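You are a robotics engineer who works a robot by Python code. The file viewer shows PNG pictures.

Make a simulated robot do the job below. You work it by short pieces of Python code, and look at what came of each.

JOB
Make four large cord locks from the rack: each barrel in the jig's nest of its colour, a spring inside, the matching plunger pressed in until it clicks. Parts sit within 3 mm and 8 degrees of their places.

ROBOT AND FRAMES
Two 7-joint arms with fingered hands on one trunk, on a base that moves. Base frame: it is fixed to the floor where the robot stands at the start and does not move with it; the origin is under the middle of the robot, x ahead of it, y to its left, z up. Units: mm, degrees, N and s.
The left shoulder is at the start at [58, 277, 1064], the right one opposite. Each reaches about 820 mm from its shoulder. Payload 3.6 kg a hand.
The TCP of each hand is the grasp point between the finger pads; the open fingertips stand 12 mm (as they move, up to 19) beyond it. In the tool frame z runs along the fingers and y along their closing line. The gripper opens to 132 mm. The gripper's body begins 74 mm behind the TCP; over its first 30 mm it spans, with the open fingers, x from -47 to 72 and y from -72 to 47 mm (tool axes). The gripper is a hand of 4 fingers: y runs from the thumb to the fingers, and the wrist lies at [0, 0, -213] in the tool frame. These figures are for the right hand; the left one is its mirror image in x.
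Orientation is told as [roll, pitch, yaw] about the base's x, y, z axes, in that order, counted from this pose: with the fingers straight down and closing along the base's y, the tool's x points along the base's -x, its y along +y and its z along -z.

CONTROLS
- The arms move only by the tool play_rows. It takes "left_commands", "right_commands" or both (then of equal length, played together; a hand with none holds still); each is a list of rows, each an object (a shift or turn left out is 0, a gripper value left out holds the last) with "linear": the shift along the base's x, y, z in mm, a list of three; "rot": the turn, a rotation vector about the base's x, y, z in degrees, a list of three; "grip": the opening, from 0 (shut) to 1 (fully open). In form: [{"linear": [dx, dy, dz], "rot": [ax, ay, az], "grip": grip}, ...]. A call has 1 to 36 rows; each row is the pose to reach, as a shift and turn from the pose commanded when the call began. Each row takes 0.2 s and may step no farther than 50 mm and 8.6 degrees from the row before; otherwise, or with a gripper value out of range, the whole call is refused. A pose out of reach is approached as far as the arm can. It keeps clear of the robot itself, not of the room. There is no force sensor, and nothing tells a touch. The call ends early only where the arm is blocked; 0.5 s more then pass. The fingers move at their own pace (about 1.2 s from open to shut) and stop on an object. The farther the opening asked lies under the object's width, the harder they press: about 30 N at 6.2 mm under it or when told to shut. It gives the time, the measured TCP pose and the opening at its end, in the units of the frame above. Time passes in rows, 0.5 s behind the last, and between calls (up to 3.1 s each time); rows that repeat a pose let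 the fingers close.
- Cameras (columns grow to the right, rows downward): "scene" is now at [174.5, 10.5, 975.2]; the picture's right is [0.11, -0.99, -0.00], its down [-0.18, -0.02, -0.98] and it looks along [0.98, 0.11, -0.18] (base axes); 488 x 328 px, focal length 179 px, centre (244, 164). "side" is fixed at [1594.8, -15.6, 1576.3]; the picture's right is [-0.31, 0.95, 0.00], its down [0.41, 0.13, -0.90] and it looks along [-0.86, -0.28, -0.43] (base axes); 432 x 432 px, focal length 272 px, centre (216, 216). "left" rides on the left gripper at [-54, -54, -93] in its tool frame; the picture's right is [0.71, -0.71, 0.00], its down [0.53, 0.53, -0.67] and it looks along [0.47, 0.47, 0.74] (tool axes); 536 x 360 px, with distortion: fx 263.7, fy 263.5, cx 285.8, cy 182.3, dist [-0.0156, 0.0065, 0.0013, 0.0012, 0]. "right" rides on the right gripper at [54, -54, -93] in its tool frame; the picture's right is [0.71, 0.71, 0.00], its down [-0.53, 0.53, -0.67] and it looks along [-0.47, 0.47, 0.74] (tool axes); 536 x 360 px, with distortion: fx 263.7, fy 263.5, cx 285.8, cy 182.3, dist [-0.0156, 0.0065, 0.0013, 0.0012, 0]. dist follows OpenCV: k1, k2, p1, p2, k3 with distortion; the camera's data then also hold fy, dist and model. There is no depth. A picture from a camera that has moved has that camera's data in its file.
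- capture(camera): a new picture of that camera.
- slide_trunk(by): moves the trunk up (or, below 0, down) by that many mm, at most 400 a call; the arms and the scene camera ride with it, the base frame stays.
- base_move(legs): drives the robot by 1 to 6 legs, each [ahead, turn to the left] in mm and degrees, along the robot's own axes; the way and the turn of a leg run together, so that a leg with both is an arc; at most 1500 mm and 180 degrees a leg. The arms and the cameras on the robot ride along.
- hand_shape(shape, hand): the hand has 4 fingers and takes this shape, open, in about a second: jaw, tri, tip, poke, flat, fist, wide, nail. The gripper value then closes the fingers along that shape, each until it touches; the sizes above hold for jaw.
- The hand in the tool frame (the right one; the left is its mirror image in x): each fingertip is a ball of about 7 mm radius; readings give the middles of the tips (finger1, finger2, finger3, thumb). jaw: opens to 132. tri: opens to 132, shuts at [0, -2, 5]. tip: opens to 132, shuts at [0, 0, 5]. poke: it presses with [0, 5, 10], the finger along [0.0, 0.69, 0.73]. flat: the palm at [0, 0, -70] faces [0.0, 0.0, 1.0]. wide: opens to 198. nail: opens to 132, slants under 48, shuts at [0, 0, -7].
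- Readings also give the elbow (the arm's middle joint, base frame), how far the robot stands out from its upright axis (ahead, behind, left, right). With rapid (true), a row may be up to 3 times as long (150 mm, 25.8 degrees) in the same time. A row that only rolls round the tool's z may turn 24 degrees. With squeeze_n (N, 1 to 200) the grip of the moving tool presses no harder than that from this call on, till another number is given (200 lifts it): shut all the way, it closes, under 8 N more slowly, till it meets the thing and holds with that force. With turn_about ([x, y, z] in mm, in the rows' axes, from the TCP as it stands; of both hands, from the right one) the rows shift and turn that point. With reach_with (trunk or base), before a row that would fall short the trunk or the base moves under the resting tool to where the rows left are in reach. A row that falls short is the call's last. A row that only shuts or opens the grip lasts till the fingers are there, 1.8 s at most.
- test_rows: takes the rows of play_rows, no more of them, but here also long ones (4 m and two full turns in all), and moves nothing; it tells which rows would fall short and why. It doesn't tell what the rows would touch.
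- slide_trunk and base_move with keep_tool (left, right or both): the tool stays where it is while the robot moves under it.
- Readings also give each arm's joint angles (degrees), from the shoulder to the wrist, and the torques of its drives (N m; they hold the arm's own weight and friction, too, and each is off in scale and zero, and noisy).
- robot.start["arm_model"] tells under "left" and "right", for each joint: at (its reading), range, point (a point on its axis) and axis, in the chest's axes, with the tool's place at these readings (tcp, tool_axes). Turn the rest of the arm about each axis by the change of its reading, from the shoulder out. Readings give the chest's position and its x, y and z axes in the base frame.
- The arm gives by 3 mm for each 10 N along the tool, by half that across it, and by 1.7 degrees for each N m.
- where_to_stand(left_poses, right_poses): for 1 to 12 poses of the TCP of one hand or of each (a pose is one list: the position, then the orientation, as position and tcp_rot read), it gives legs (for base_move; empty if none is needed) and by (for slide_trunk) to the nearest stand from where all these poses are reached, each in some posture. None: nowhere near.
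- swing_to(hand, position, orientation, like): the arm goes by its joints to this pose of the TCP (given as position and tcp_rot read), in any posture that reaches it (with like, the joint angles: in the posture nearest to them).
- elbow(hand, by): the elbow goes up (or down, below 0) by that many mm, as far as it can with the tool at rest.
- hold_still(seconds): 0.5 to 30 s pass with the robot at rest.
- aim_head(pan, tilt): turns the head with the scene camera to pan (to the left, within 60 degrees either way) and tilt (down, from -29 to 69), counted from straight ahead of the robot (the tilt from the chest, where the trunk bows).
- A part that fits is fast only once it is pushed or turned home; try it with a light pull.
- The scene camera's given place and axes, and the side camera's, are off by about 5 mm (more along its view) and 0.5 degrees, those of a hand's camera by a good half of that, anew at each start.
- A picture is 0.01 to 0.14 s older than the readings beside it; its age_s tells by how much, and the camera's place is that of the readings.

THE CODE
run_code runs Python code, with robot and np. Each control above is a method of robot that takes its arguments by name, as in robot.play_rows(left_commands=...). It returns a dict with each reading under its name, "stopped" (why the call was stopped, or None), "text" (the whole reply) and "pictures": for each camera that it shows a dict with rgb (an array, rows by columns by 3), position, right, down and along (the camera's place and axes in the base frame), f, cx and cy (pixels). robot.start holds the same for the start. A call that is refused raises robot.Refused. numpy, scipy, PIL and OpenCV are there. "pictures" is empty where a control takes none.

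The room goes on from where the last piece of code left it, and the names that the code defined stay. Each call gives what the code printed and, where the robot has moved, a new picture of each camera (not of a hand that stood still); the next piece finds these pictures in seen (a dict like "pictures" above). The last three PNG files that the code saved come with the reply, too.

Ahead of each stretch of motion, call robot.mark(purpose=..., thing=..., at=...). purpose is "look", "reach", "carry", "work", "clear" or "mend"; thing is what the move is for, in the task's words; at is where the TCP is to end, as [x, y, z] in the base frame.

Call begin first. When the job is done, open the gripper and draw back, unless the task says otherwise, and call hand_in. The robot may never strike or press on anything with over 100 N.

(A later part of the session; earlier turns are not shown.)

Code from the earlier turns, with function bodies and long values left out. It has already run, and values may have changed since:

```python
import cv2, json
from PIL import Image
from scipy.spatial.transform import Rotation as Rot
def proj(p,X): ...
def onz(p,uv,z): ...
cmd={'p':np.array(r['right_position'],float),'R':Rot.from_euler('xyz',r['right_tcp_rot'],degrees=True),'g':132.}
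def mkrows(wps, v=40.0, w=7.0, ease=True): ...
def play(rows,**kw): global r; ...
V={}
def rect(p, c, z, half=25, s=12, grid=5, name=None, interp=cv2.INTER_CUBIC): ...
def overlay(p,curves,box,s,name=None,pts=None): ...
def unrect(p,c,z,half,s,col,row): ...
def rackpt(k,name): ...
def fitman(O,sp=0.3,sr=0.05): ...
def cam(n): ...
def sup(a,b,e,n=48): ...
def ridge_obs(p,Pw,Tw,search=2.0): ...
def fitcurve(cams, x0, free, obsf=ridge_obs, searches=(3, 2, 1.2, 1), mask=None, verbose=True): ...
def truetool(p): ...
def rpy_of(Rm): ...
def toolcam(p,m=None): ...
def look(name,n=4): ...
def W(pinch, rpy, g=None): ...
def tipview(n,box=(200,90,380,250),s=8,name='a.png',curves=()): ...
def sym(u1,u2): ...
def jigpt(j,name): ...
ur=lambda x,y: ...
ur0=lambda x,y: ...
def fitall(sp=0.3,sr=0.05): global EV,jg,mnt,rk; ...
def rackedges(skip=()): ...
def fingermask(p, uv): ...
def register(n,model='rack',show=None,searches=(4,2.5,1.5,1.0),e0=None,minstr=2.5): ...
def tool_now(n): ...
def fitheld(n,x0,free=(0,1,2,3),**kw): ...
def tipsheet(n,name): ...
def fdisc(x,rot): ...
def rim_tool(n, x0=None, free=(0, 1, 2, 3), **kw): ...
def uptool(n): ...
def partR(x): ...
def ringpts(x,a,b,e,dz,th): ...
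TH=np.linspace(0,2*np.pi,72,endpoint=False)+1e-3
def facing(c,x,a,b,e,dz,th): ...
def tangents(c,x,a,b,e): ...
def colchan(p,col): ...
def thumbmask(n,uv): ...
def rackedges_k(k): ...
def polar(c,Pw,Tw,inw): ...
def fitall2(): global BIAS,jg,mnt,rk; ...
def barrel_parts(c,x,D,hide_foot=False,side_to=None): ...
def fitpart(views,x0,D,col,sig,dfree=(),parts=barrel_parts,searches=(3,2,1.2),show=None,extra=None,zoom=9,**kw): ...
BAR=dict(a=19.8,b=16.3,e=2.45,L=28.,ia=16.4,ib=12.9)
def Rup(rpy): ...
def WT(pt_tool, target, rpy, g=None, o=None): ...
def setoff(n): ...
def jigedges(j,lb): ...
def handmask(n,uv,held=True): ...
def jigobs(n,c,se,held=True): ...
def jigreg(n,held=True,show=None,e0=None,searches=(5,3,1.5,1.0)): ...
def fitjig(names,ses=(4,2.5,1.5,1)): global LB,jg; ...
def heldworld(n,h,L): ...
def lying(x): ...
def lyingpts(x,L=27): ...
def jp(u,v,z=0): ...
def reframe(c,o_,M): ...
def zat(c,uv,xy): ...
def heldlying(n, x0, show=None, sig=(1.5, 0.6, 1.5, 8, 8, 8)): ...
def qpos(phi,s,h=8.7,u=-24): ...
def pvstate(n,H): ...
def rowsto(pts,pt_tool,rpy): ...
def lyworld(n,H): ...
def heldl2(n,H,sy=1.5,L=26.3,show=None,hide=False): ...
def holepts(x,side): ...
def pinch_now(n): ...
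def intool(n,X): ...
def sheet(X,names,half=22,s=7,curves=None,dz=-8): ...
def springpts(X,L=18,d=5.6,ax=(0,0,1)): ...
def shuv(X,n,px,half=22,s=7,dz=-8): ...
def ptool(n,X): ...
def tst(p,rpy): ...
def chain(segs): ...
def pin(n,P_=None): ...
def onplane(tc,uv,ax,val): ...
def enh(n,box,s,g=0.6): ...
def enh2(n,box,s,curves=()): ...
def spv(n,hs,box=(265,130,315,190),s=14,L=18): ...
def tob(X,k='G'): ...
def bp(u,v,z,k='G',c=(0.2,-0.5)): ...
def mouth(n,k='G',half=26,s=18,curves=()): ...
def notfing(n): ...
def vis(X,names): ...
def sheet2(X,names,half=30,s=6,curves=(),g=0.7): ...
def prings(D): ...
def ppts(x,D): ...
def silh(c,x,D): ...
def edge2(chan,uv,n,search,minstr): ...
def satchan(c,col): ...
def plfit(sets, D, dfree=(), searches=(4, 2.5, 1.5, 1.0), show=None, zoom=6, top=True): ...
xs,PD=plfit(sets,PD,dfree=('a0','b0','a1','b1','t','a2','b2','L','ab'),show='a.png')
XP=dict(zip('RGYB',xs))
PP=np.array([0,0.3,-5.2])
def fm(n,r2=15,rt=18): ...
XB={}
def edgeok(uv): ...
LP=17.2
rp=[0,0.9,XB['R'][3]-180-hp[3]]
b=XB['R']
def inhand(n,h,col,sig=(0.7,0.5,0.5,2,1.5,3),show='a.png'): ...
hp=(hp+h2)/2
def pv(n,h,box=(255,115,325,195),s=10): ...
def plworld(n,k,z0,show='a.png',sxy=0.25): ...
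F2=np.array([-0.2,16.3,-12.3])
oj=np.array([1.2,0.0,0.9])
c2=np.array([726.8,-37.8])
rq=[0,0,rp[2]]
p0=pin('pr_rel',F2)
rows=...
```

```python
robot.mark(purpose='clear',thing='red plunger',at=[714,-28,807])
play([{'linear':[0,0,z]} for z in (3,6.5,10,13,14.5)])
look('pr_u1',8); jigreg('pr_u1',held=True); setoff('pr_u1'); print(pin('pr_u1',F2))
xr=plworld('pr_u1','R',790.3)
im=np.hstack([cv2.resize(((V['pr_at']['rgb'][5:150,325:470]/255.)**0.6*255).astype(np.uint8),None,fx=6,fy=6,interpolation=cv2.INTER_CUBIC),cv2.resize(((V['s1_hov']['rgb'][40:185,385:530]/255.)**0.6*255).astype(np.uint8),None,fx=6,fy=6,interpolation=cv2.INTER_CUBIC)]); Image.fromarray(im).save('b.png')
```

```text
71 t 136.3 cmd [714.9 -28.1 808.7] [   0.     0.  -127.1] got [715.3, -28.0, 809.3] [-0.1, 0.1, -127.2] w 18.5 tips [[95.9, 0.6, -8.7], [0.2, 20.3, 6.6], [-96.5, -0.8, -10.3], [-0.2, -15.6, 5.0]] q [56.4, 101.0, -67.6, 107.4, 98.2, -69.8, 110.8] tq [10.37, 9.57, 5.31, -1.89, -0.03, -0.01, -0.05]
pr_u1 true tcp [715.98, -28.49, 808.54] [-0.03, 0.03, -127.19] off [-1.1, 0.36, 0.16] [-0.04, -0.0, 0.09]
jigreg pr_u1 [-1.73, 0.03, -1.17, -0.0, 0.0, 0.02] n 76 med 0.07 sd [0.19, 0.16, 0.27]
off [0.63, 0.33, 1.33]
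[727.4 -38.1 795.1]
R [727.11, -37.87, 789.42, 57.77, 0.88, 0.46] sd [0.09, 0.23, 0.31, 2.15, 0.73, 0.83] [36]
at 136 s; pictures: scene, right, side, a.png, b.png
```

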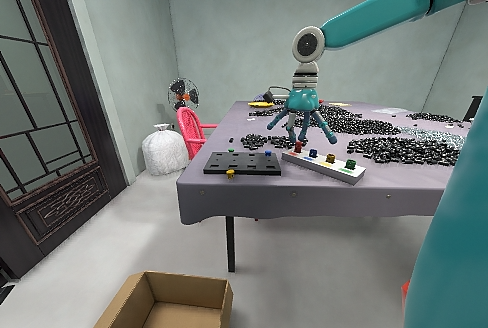

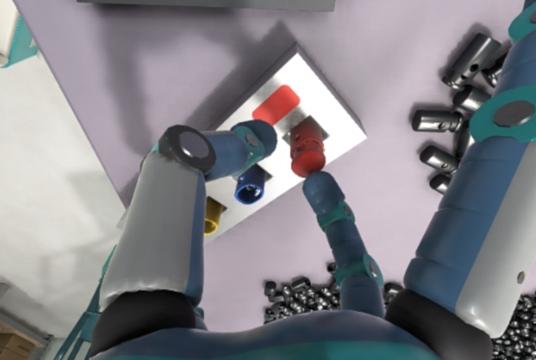

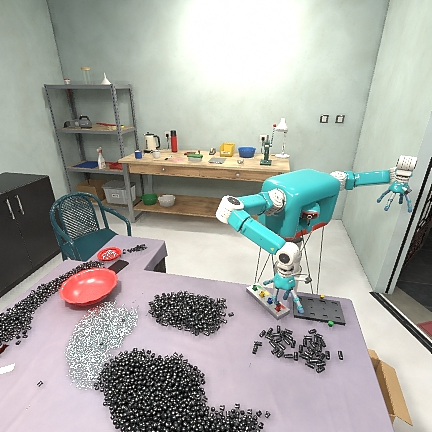

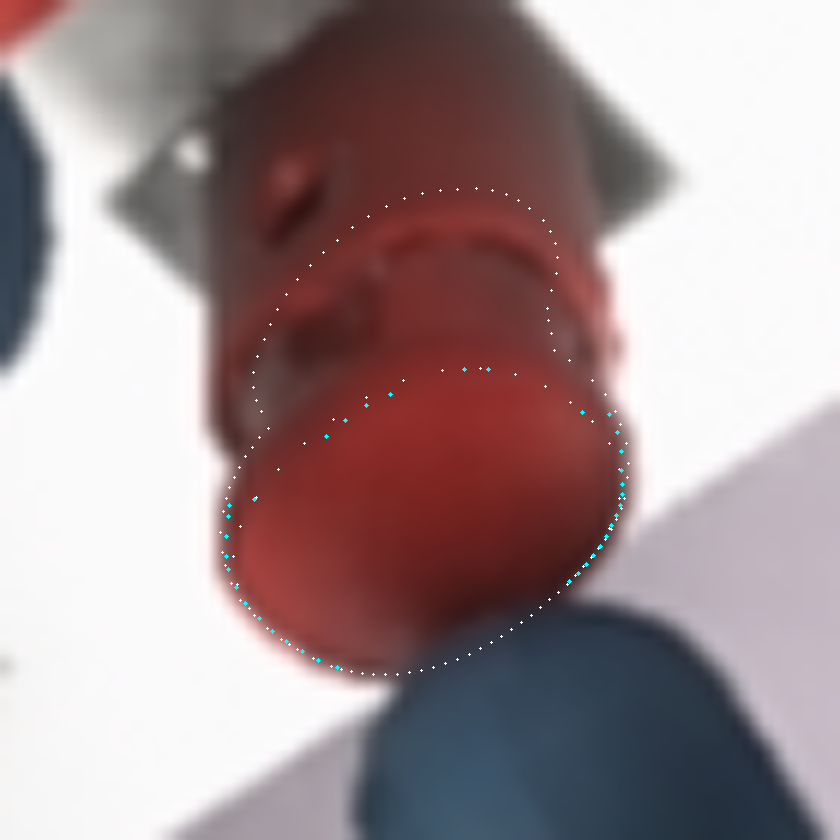

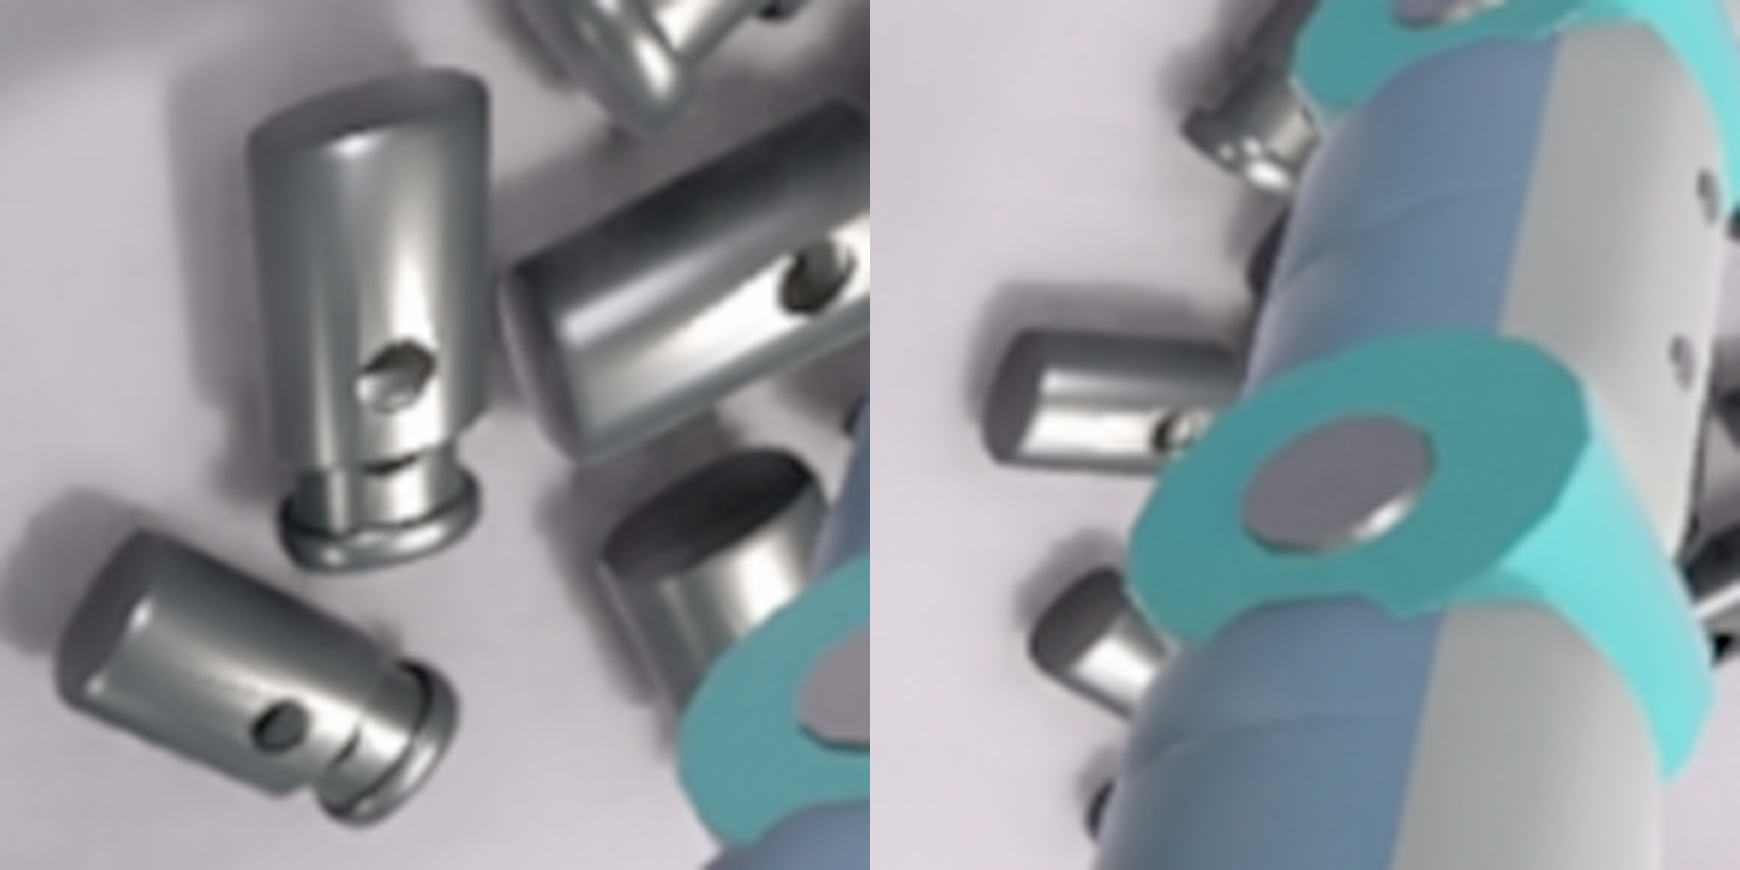

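```python
TB=np.array([0,0.0,-13.0])   # bottom of the shut tips
robot.mark(purpose='work',thing='red plunger',at=[727,-38,800])
oj=np.array([1.1,0.1,0.9]); c2=XB['R'][:2]
rows=mkrows([WT(TB,[*c2,793.5],rq,o=oj)],v=7)
for rw in rows: rw['grip']=0.0
play(rows,squeeze_n=200)
look('pr_h2',6); jigreg('pr_h2',held=True); setoff('pr_h2'); print(pin('pr_h2',TB))
tipview('pr_h2',name='b.png',box=(230,110,380,240),curves=[(ringpts(b,BAR['a'],BAR['b'],BAR['e'],0,TH)[0],(0,255,0)),(ringpts(b,PD['a0'],PD['b0'],BAR['e'],11.1,TH)[0],(255,255,255))])
```

```text
72 t 137.8 cmd [728.  -37.5 807.4] [   0.     0.  -127.1] got [727.6, -37.7, 808.6] [-0.1, 0.1, -127.2] w 0.0 tips [[88.6, -0.7, -2.9], [0.0, 4.5, 5.0], [-85.2, 0.3, -1.0], [-0.6, -2.5, 3.4]] q [55.6, 101.5, -67.8, 104.8, 99.2, -69.3, 107.5] tq [9.98, 8.92, 5.44, -1.14, -0.13, -0.01, 0.03]
pr_h2 true tcp [728.1, -37.71, 806.9] [-0.09, 0.12, -127.17] off [-0.1, 0.16, 0.5] [-0.15, -0.0, 0.07]
jigreg pr_h2 [-0.77, -0.09, -1.06, -0.07, 0.03, -0.05] n 158 med 0.26 sd [0.16, 0.14, 0.21]
off [0.67, 0.25, 1.56]
[727.3 -37.8 792.8]
at 138 s; pictures: scene, right, side, b.png
```

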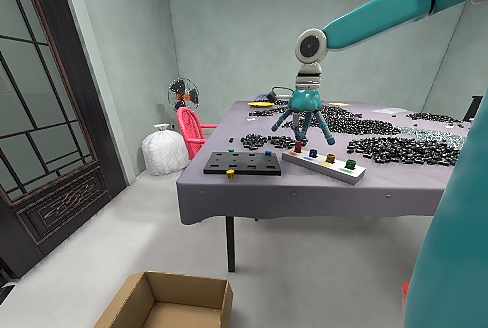

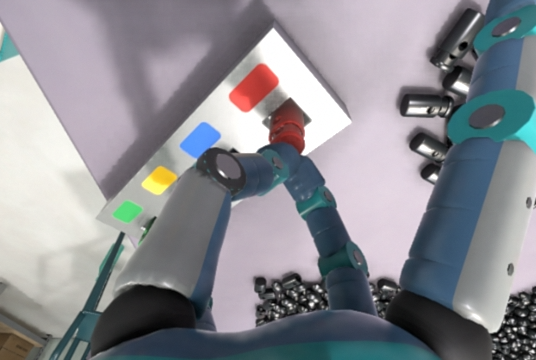

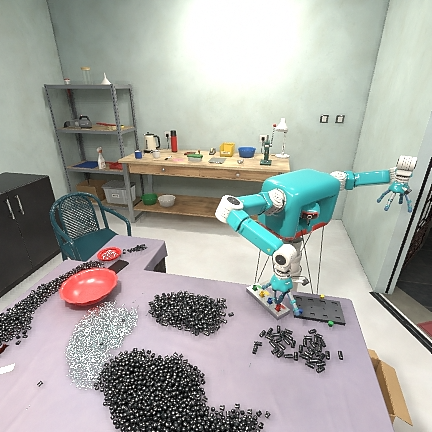

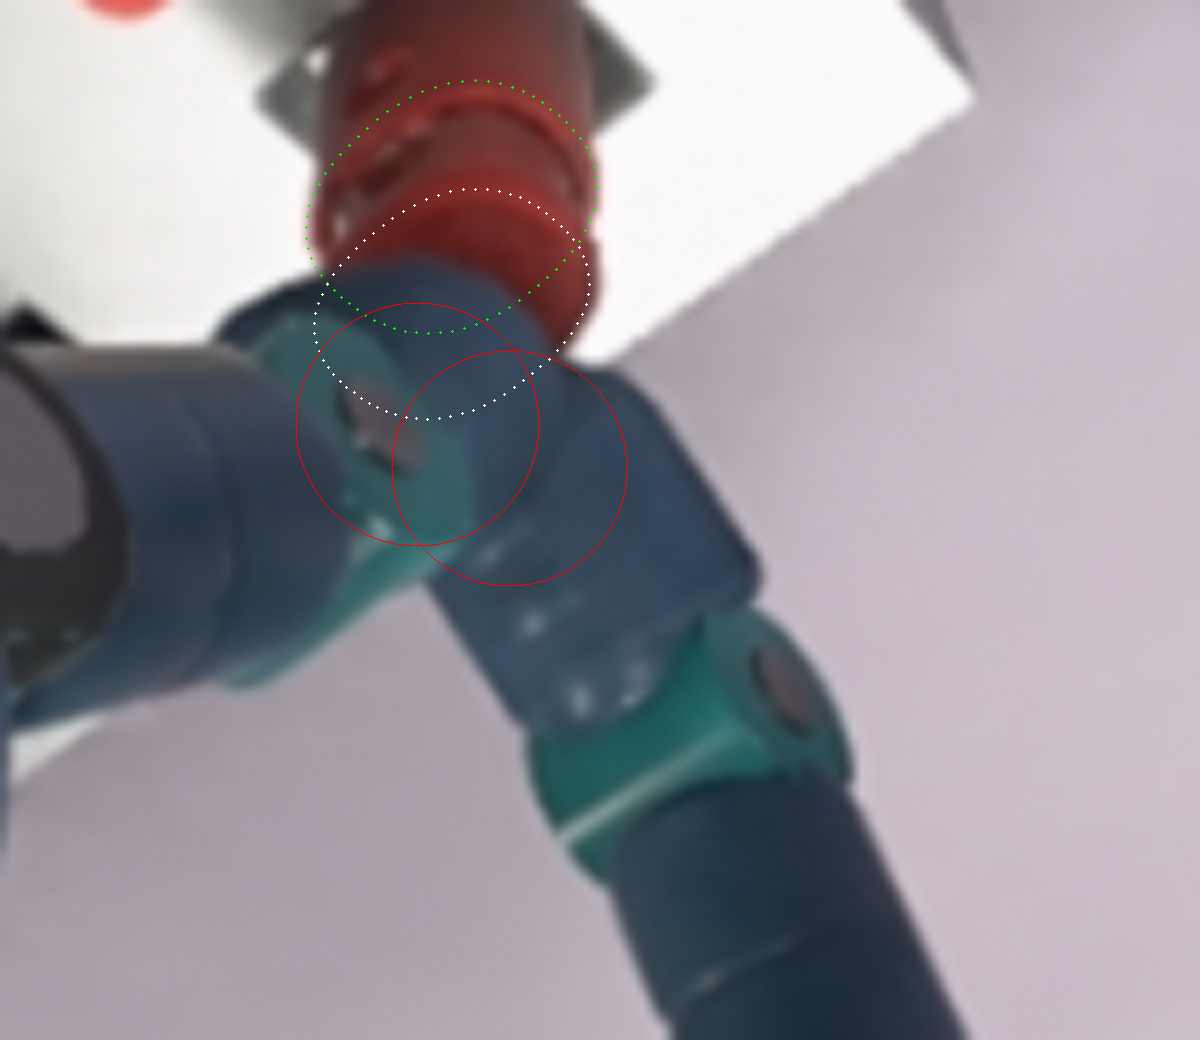

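```python
dx,dy=-1.4,0.9
play([{'linear':[dx*k,dy*k,z]} for k,z in ((0.7,-1.5),(1,-3.5),(1,-6),(1,-8.5),(1,-11),(1,-13.5),(1,-15.5))])
look('pr_p2',6); jigreg('pr_p2',held=True,e0=None); setoff('pr_p2'); print(pin('pr_p2',TB))
tipview('pr_p2',name='b.png',box=(230,110,380,240),curves=[(ringpts(b,BAR['a'],BAR['b'],BAR['e'],0,TH)[0],(0,255,0)),(ringpts(b,PD['a0'],PD['b0'],BAR['e'],11.1,TH)[0],(255,255,255))])
```

```text
73 t 139.6 cmd [726.6 -36.6 791.9] [   0.     0.  -127.1] got [726.6, -37.6, 803.7] [0.2, 0.5, -127.4] w 0.0 tips [[75.2, -0.3, 3.8], [0.0, 3.4, 3.5], [-79.2, -0.3, 3.3], [0.4, -2.1, 4.1]] q [54.9, 100.9, -67.9, 104.8, 98.2, -68.3, 108.0] tq [3.04, 2.62, 0.59, -0.04, 0.12, 0.65, 0.02]
pr_p2 true tcp [727.86, -37.21, 802.27] [0.25, 0.5, -127.44] off [-1.26, 0.56, -10.37] [-0.25, 0.5, 0.34]
jigreg pr_p2 [-1.05, 0.28, -1.73, -0.05, 0.01, 0.08] n 153 med 0.25 sd [0.15, 0.13, 0.2]
off [-0.21, 0.28, -8.64]
[726.9 -36.9 787.5]
at 140 s; pictures: scene, right, side, b.png
```

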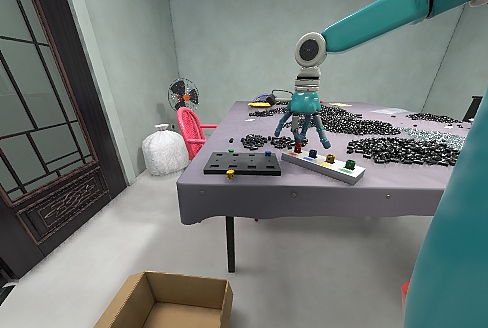

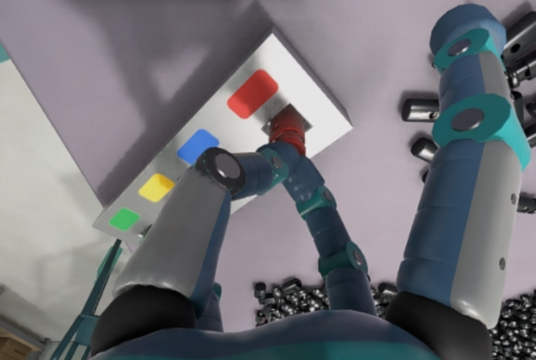

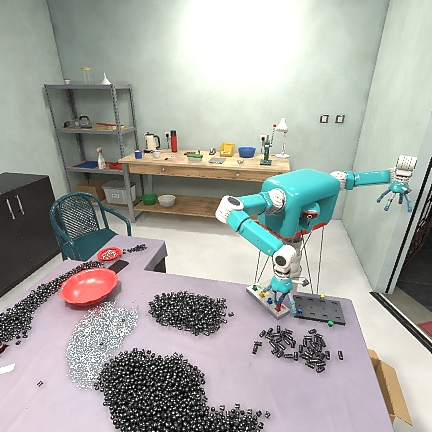

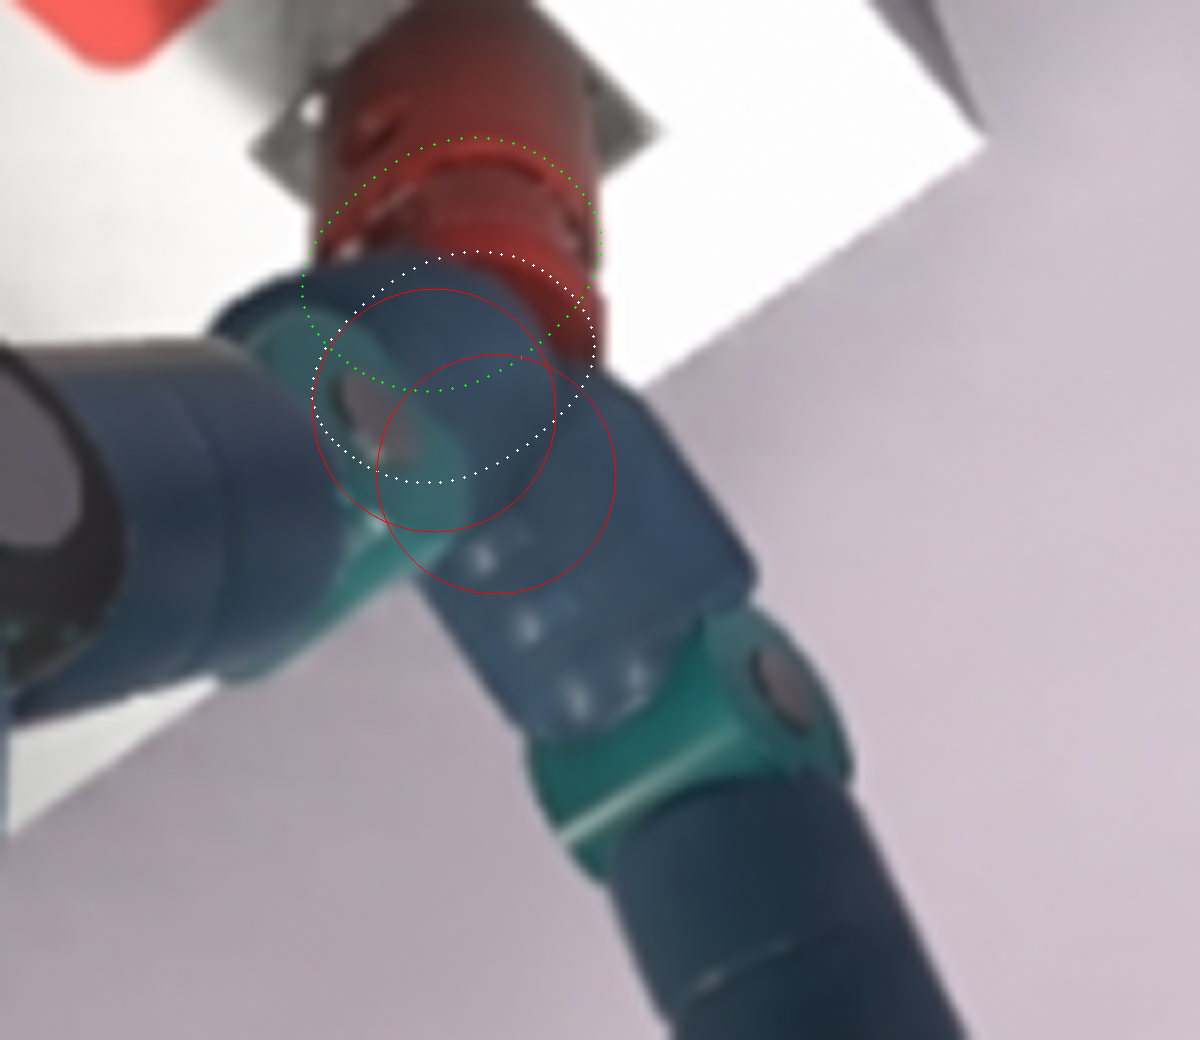

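```python
ims=[]
for n,k in [('s2_hov','R'),('s1_rel','R'),('m0','B'),('pr_u1','B'),('pr_rel','B'),('s2_rel','B')]:
    im=mouth(n,k,half=20,s=12,curves=[(springpts(np.r_[XB[k][:2],771.5],L=0,d=5.3),(255,255,0)),(ringpts(XB[k],BAR['ia'],BAR['ib'],BAR['e'],0,TH)[0],(0,255,0))]); ims.append(im)
Image.fromarray(np.vstack([np.hstack(ims[:3]),np.hstack(ims[3:])])).save('a.png')
# black finished lock, rectified from above
for n in ['pr_at','s3_at']: print(n,onz(cam(n),{'pr_at':(387,58),'s3_at':(437,52)}[n],748))
Image.fromarray(np.hstack([rect(cam(n),(790,118),756,half=30,s=14,grid=5) for n in ['pr_at','s3_at']])).save('b.png')
```

```text
pr_at [797.5 120.9 748. ]
s3_at [796.3 123.3 748. ]
at 140 s; pictures: a.png, b.png
```

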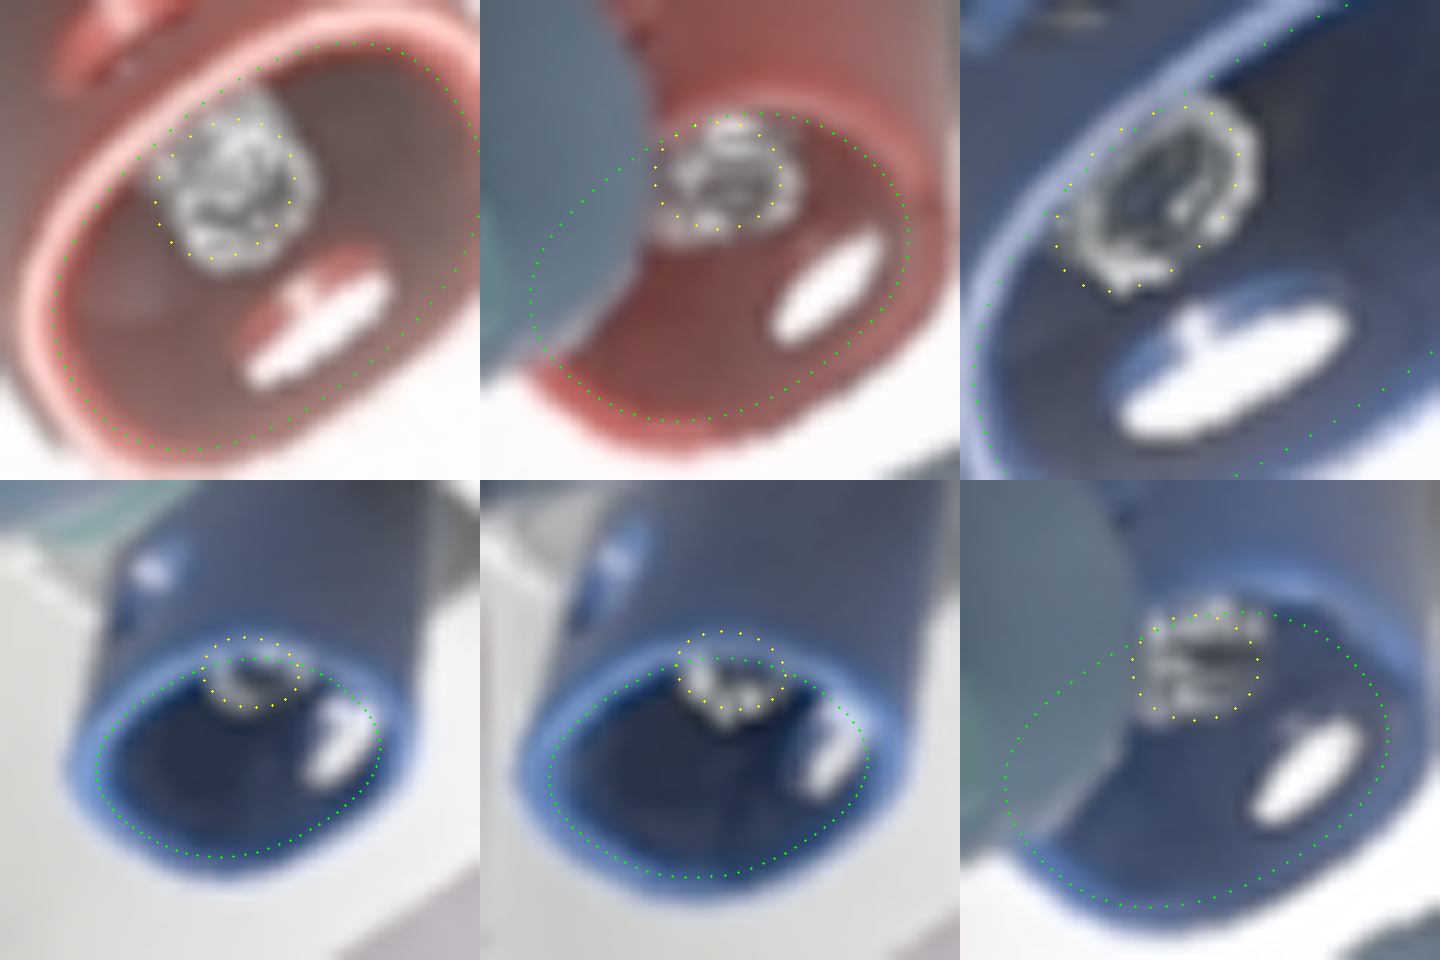

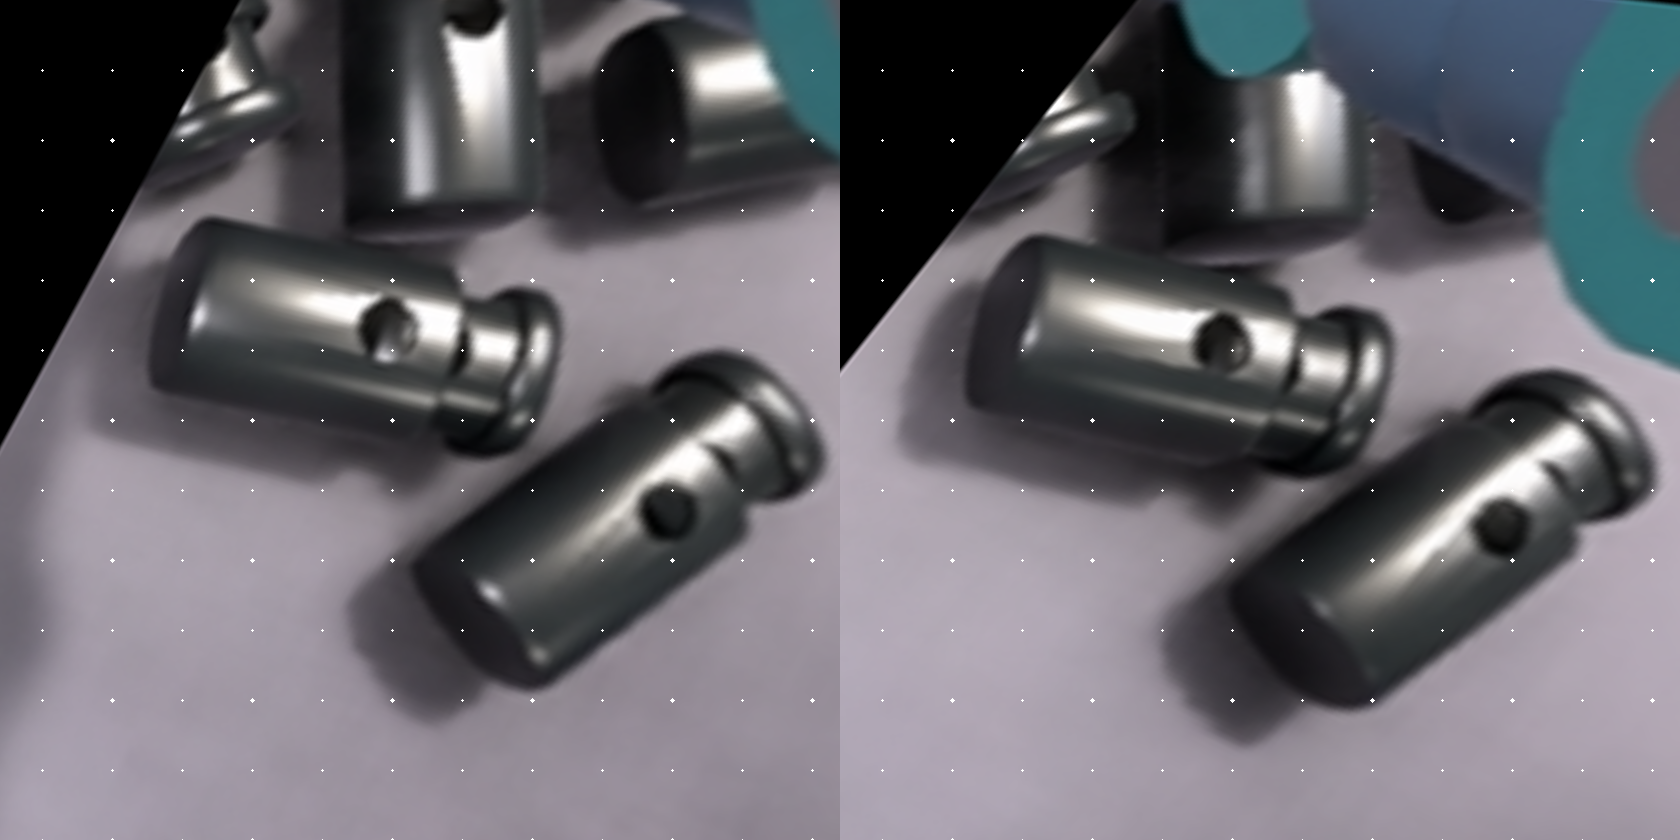

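```python
play([{'linear':[0,0,-1.8]},{'linear':[0,0,-3.6]}])
look('pr_p3',6); jigreg('pr_p3',held=True); setoff('pr_p3'); print(pin('pr_p3',TB))
def capv(n,k,h=10.3,half=24,s=14):
    b=XB[k]; c=cam(n); u=proj(c,b[:3]+[0,0,2])[0].astype(int); p=dict(c); p['rgb']=((c['rgb']/255.)**0.6*255).astype(np.uint8)
    x=b.copy(); x[2]+=h
    return overlay(p,[(ringpts(b,BAR['a'],BAR['b'],BAR['e'],0,TH[::2])[0],(0,255,0)),(ringpts(x,PD['a0'],PD['b0'],BAR['e'],0,TH[::2])[0],(255,255,255)),(ringpts(x,PD['a1'],PD['b1'],BAR['e'],-2.4,TH[::2])[0],(255,255,0))],(u[0]-half,u[1]-half,u[0]+half,u[1]+half),s)
Image.fromarray(np.vstack([np.hstack([capv('pr_rel','R'),capv('pr_h2','R')]),np.hstack([capv('pr_p2','R'),capv('pr_p3','R')])])).save('a.png')
```

```text
74 t 140.4 cmd [726.6 -36.6 788.3] [   0.     0.  -127.1] got [726.4, -37.6, 803.5] [0.4, 0.7, -127.3] w 0.0 tips [[75.2, -0.3, 3.8], [0.0, 3.4, 3.5], [-79.2, -0.3, 3.3], [0.4, -2.1, 4.1]] q [54.8, 100.9, -67.8, 104.8, 98.0, -68.1, 108.2] tq [-0.11, 0.88, -1.24, 1.27, 0.42, 0.94, -0.02]
pr_p3 true tcp [727.85, -37.64, 801.17] [0.41, 0.67, -127.42] off [-1.25, 0.99, -12.87] [-0.28, 0.73, 0.32]
jigreg pr_p3 [-1.11, 0.84, -0.69, -0.06, 0.01, 0.02] n 153 med 0.22 sd [0.15, 0.13, 0.2]
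off [-0.15, 0.16, -12.18]
[726.9 -36.7 787.5]
at 140 s; pictures: scene, side, a.png
```

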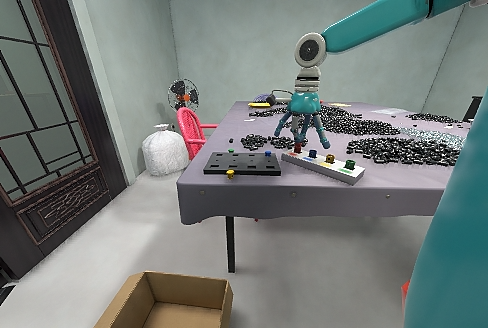

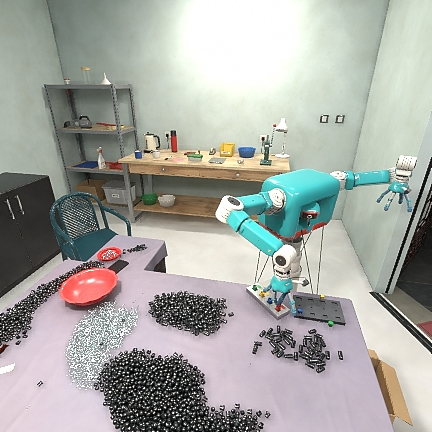

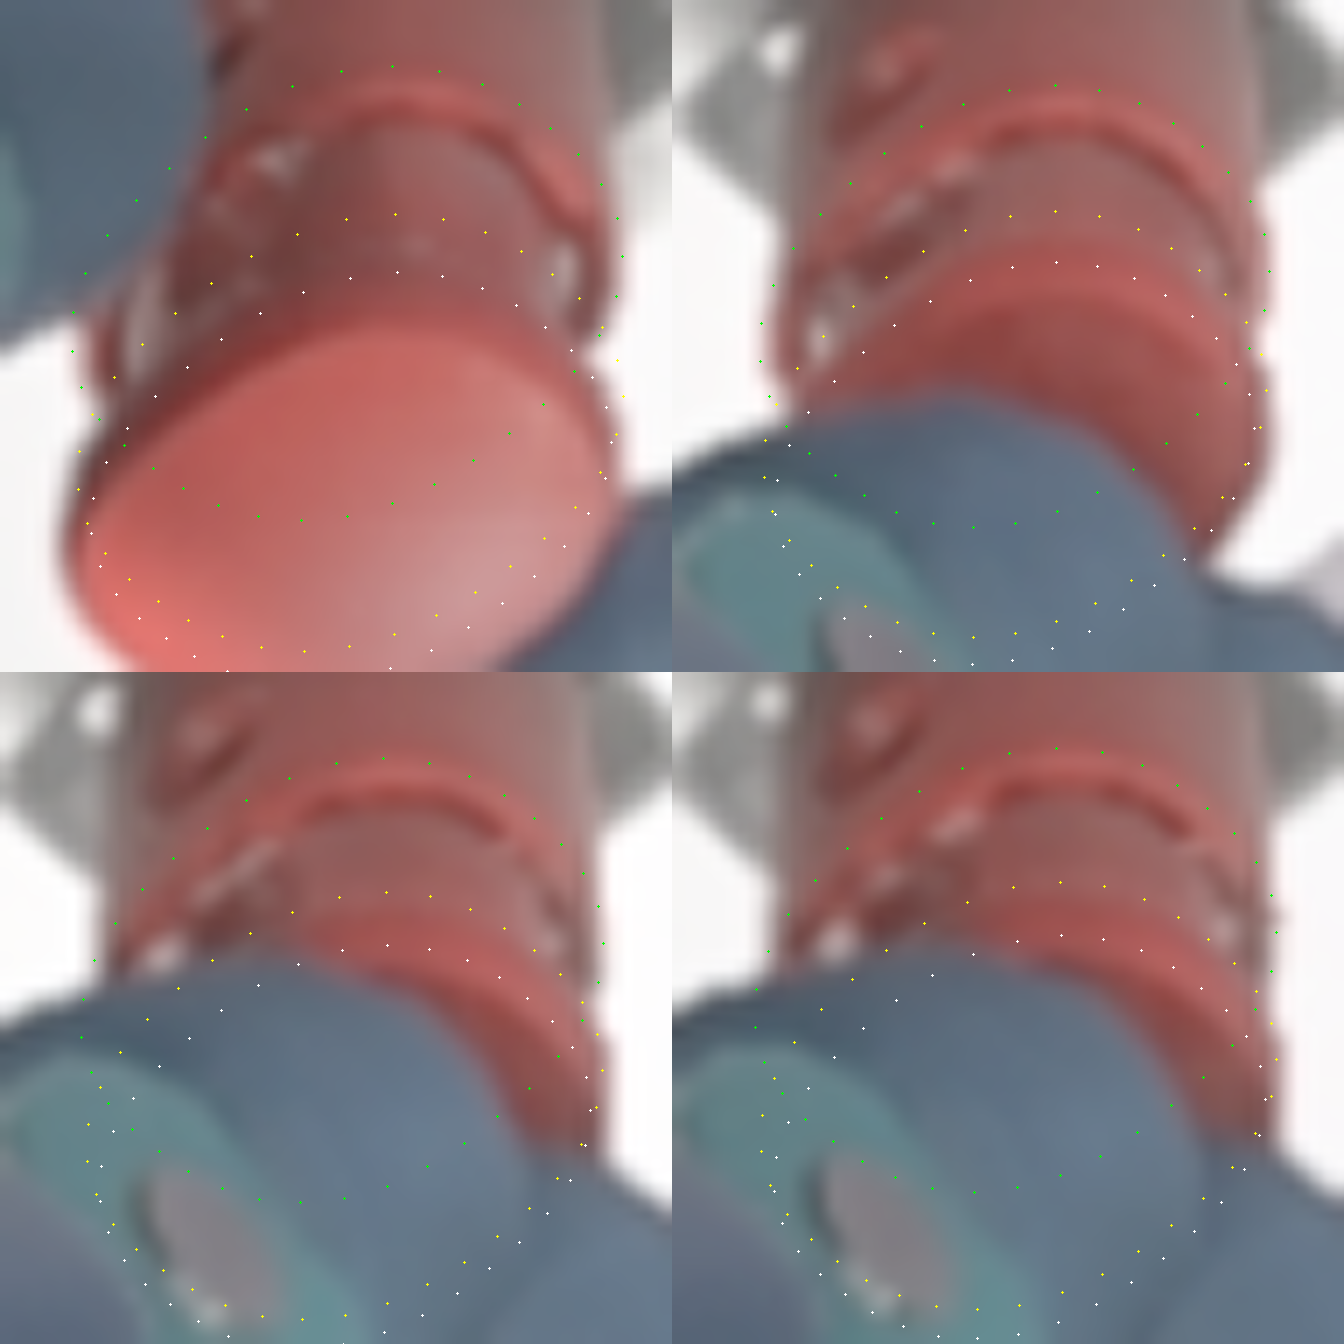

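```python
robot.mark(purpose='work',thing='red plunger',at=[727,-38,797])
oj=np.array([1.1,0.1,0.9]); b=XB['R']
up=WT(PP,[*b[:2],799.5],rq,o=oj)[0]-cmd['p']; dn=WT(PP,[*b[:2],788.6],rq,o=oj)[0]-cmd['p']; print(up,dn)
rows=[{'linear':[0,0,5]},{'linear':[0,0,11]},{'linear':[0,0,15.5]},{'linear':up.tolist()},{'linear':up.tolist(),'grip':20/132}]
rows+=[{'linear':(up+(dn-up)*k).tolist()} for k in (0.3,0.7,0.92,1)]
play(rows,squeeze_n=3)
look('pr_t0',6); jigreg('pr_t0',held=True); setoff('pr_t0'); print(pin('pr_t0',PP))
xr=plworld('pr_t0','R',790.3)
```

```text
[ 1.2 -0.7 17.3] [ 1.2 -0.7  6.4]
75 t 143.1 cmd [727.8 -37.4 794.7] [   0.     0.  -127.1] got [727.3, -38.6, 794.2] [-0.2, 0.1, -127.2] w 20.0 tips [[92.6, 0.4, -6.0], [0.1, 16.6, 6.3], [-91.9, -0.4, -5.7], [0.0, -16.6, 4.9]] q [54.0, 100.6, -68.0, 104.6, 98.1, -67.6, 107.8] tq [9.37, 9.46, 5.1, -1.85, -0.11, 0.0, -0.05]
pr_t0 true tcp [727.69, -37.39, 794.23] [0.02, 0.1, -127.35] off [0.07, 0.02, 0.47] [-0.06, 0.08, 0.25]
jigreg pr_t0 [-1.15, -0.53, -1.43, -0.04, 0.0, 0.13] n 105 med 0.14 sd [0.14, 0.12, 0.2]
off [1.22, 0.55, 1.9]
[726.8 -38.1 787.6]
R [727.02, -38.29, 789.74, 57.13, 1.93, -0.24] sd [0.05, 0.2, 0.27, 1.28, 0.52, 0.62] [76]
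at 143 s; pictures: scene, right, side, a.png
```

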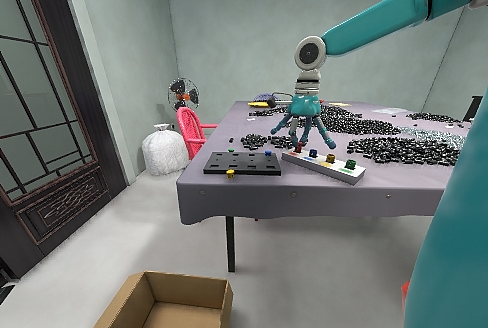

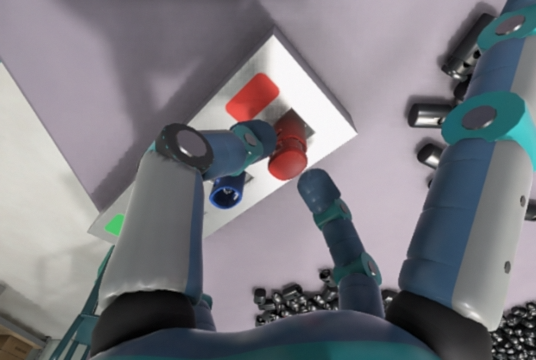

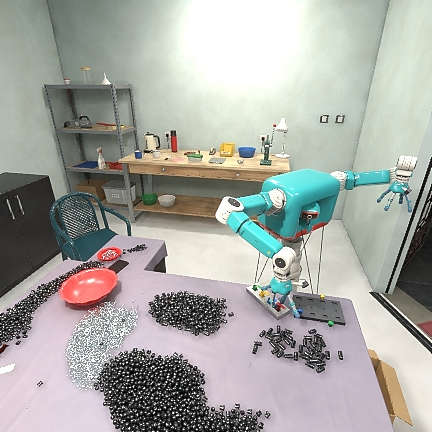

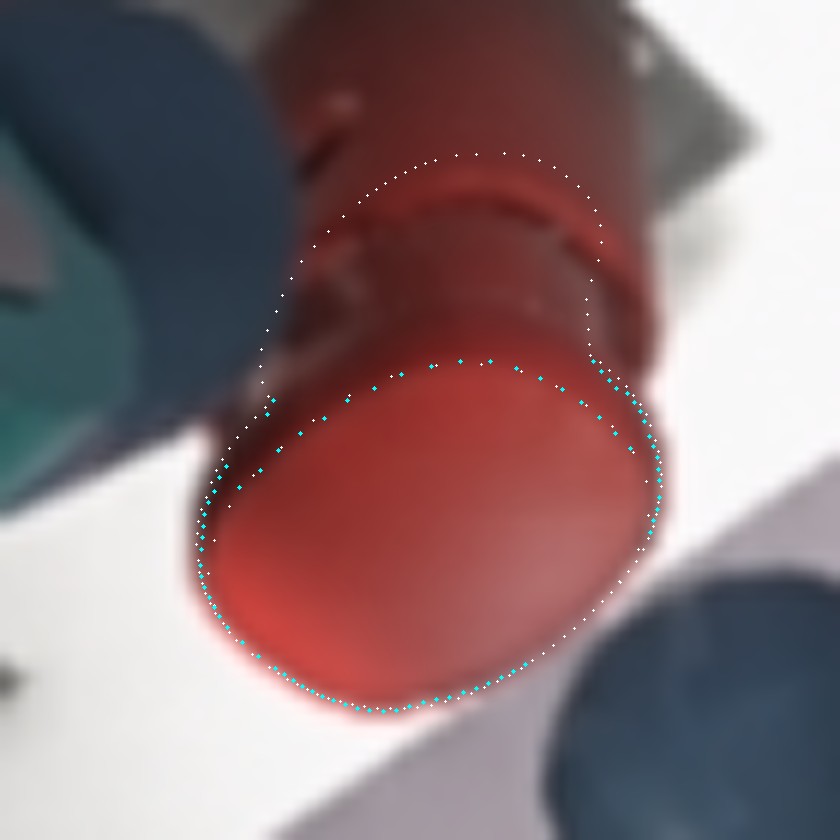

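```python
d=np.array([0.1,0.1,0.7])
play([{'linear':d.tolist()},{'linear':d.tolist(),'grip':0.0},{'linear':d.tolist(),'grip':0.0},{'linear':(d+[0,0,2]).tolist()},{'linear':(d+[0,0,4]).tolist()}],squeeze_n=3)
look('pr_t1',8); jigreg('pr_t1',held=True); setoff('pr_t1'); print(pin('pr_t1',PP))
Image.fromarray(np.hstack([capv('pr_t0','R',h=12,half=32,s=12),capv('pr_t1','R',h=12,half=32,s=12)])).save('a.png')
```

```text
76 t 144.8 cmd [727.9 -37.3 799.4] [   0.     0.  -127.1] got [728.1, -36.2, 799.8] [-0.1, 0.1, -127.2] w 13.2 tips [[86.8, 0.4, -2.3], [-0.5, 11.2, 5.1], [-86.7, 0.0, -2.8], [0.5, -13.4, 4.2]] q [54.5, 100.8, -67.5, 104.6, 98.5, -68.6, 107.7] tq [10.35, 9.92, 5.4, -1.22, -0.02, -0.07, -0.01]
pr_t1 true tcp [728.73, -37.94, 799.51] [-0.02, 0.08, -127.2] off [-0.86, 0.68, -0.11] [-0.07, 0.03, 0.1]
jigreg pr_t1 [-1.41, 1.12, -0.71, -0.05, -0.01, 0.02] n 122 med 0.18 sd [0.15, 0.13, 0.21]
off [0.54, -0.45, 0.6]
[727.6 -37.  793.6]
at 145 s; pictures: scene, right, side, a.png
```

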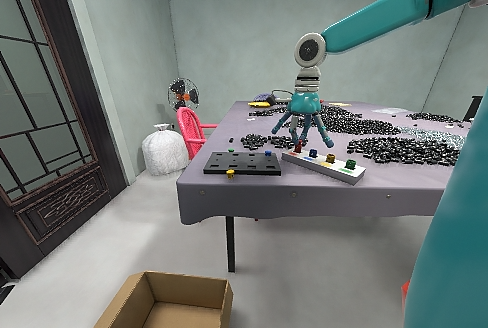

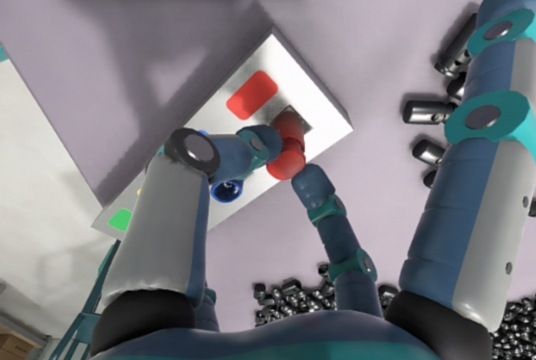

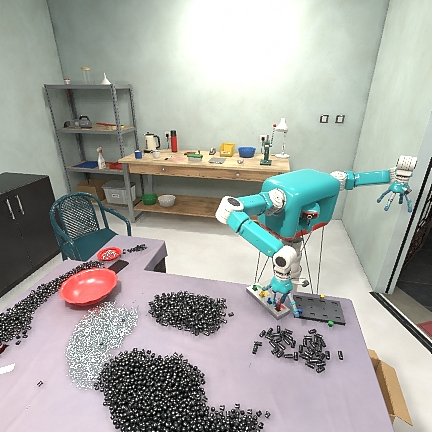

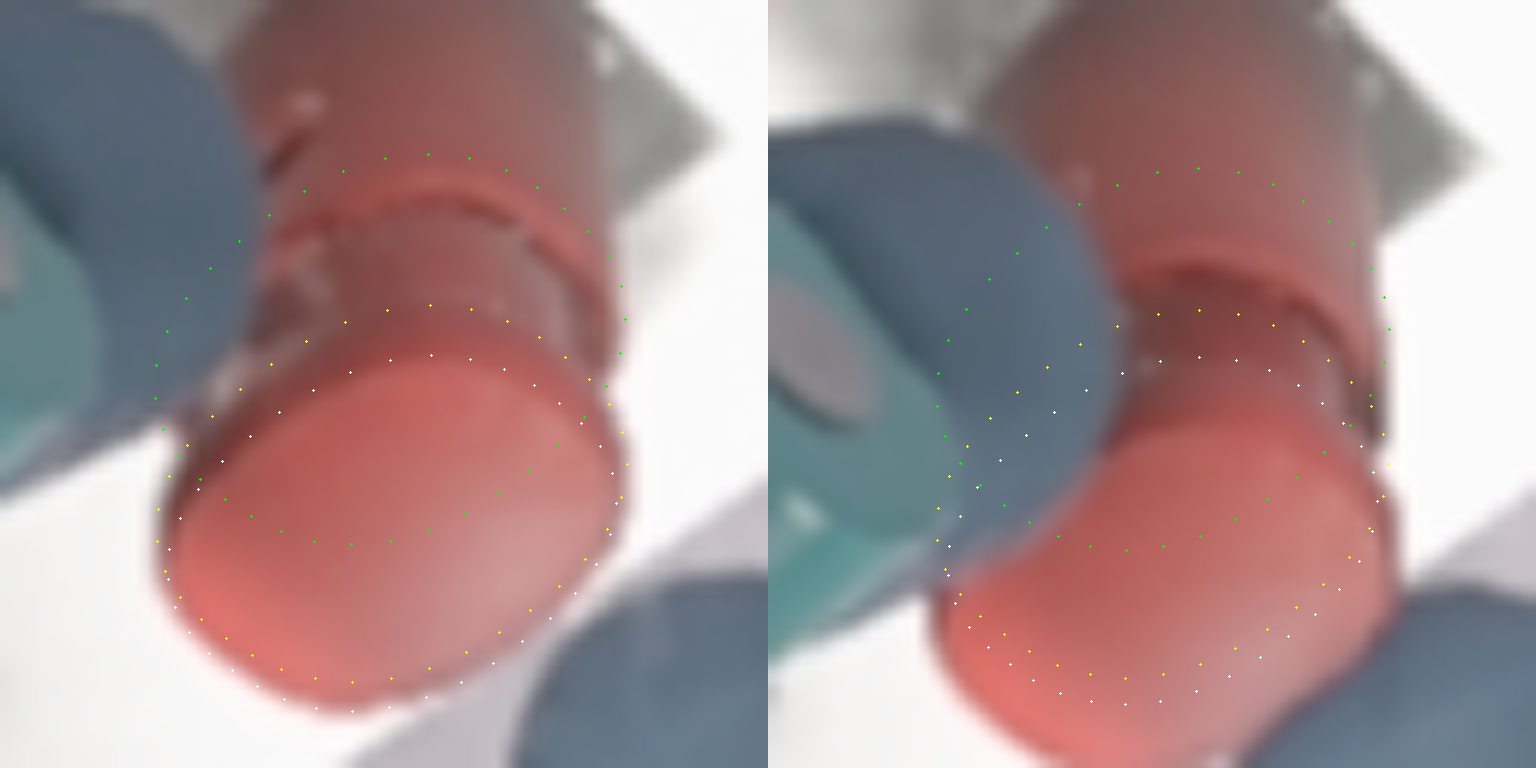

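```python
robot.mark(purpose='clear',thing='red cord lock',at=[727,-38,807])
play([{'linear':[0,0,-2.2]},{'linear':[0,-0.3,-4.6]},{'linear':[0,-0.3,-4.6],'grip':21/132}])
look('pr_done',6); jigreg('pr_done',held=True); xr=plworld('pr_done','R',790.3,show='b.png')
robot.mark(purpose='reach',thing='blue plunger',at=[707,48,769])
x=XP['B']; o=np.array([0.5,0.2,0.3]); yb=-97
rows=chain([([(cmd['p']+[0,0,13],[0,0,-127],None),WT(PP,[720,-5,805],-116,o=o),WT(PP,[708.5,43,793],yb-1,o=o),WT(PP,[*x[:2],780],yb,o=o)],22,5),([WT(PP,[*x[:2],764.3],yb,o=o)],7,6)])
# spare finger against the locks along the way
for rw in rows:
    p_=cmd['p']+rw['linear']; R_=(Rot.from_rotvec(np.radians(rw['rot']))*cmd['R']).as_matrix(); f3=p_+R_@[92,0,6]
    print(np.round(p_).tolist(),np.round(f3).tolist(),[round(float(np.linalg.norm(f3[:2]-XB[k][:2]))) for k in 'RBY'])
```

```text
77 t 146.5 cmd [727.9 -37.6 794.8] [   0.     0.  -127.1] got [726.6, -38.0, 795.8] [-0.2, 0.1, -127.2] w 20.9 tips [[94.8, -0.1, -7.9], [0.0, 16.6, 6.0], [-92.2, 0.2, -5.8], [0.3, -17.0, 5.1]] q [54.1, 100.6, -67.7, 104.7, 98.1, -68.0, 108.0] tq [10.02, 9.74, 5.19, -1.56, -0.05, -0.04, -0.03]
pr_done true tcp [727.67, -37.43, 795.65] [0.02, 0.18, -127.12] off [0.19, -0.14, -0.85] [-0.13, 0.13, 0.02]
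jigreg pr_done [-1.49, 0.64, -0.79, -0.05, 0.04, -0.02] n 100 med 0.12 sd [0.15, 0.13, 0.21]
R [727.07, -38.33, 790.1, 58.07, 2.35, -0.07] sd [0.05, 0.21, 0.28, 1.35, 0.53, 0.62] [77]
[728.0, -38.0, 806.0] [672.0, -111.0, 812.0] [91, 43, 6]
[727.0, -33.0, 809.0] [674.0, -108.0, 815.0] [88, 40, 9]
[723.0, -18.0, 810.0] [677.0, -97.0, 816.0] [78, 30, 18]
[720.0, -3.0, 810.0] [680.0, -86.0, 816.0] [68, 20, 29]
[717.0, 9.0, 810.0] [684.0, -77.0, 816.0] [58, 12, 39]
[714.0, 20.0, 808.0] [689.0, -68.0, 814.0] [49, 11, 50]
[712.0, 32.0, 805.0] [693.0, -59.0, 811.0] [40, 17, 60]
[709.0, 41.0, 800.0] [696.0, -50.0, 806.0] [34, 25, 69]
[708.0, 46.0, 793.0] [696.0, -45.0, 799.0] [32, 30, 74]
[707.0, 48.0, 786.0] [696.0, -43.0, 792.0] [31, 32, 75]
[707.0, 48.0, 783.0] [696.0, -43.0, 789.0] [31, 32, 75]
[707.0, 48.0, 779.0] [696.0, -43.0, 785.0] [31, 32, 75]
[707.0, 48.0, 774.0] [696.0, -43.0, 780.0] [31, 32, 75]
[707.0, 48.0, 771.0] [696.0, -43.0, 777.0] [31, 32, 75]
[707.0, 48.0, 770.0] [696.0, -43.0, 776.0] [31, 32, 75]
at 146 s; pictures: scene, right, side, b.png
```

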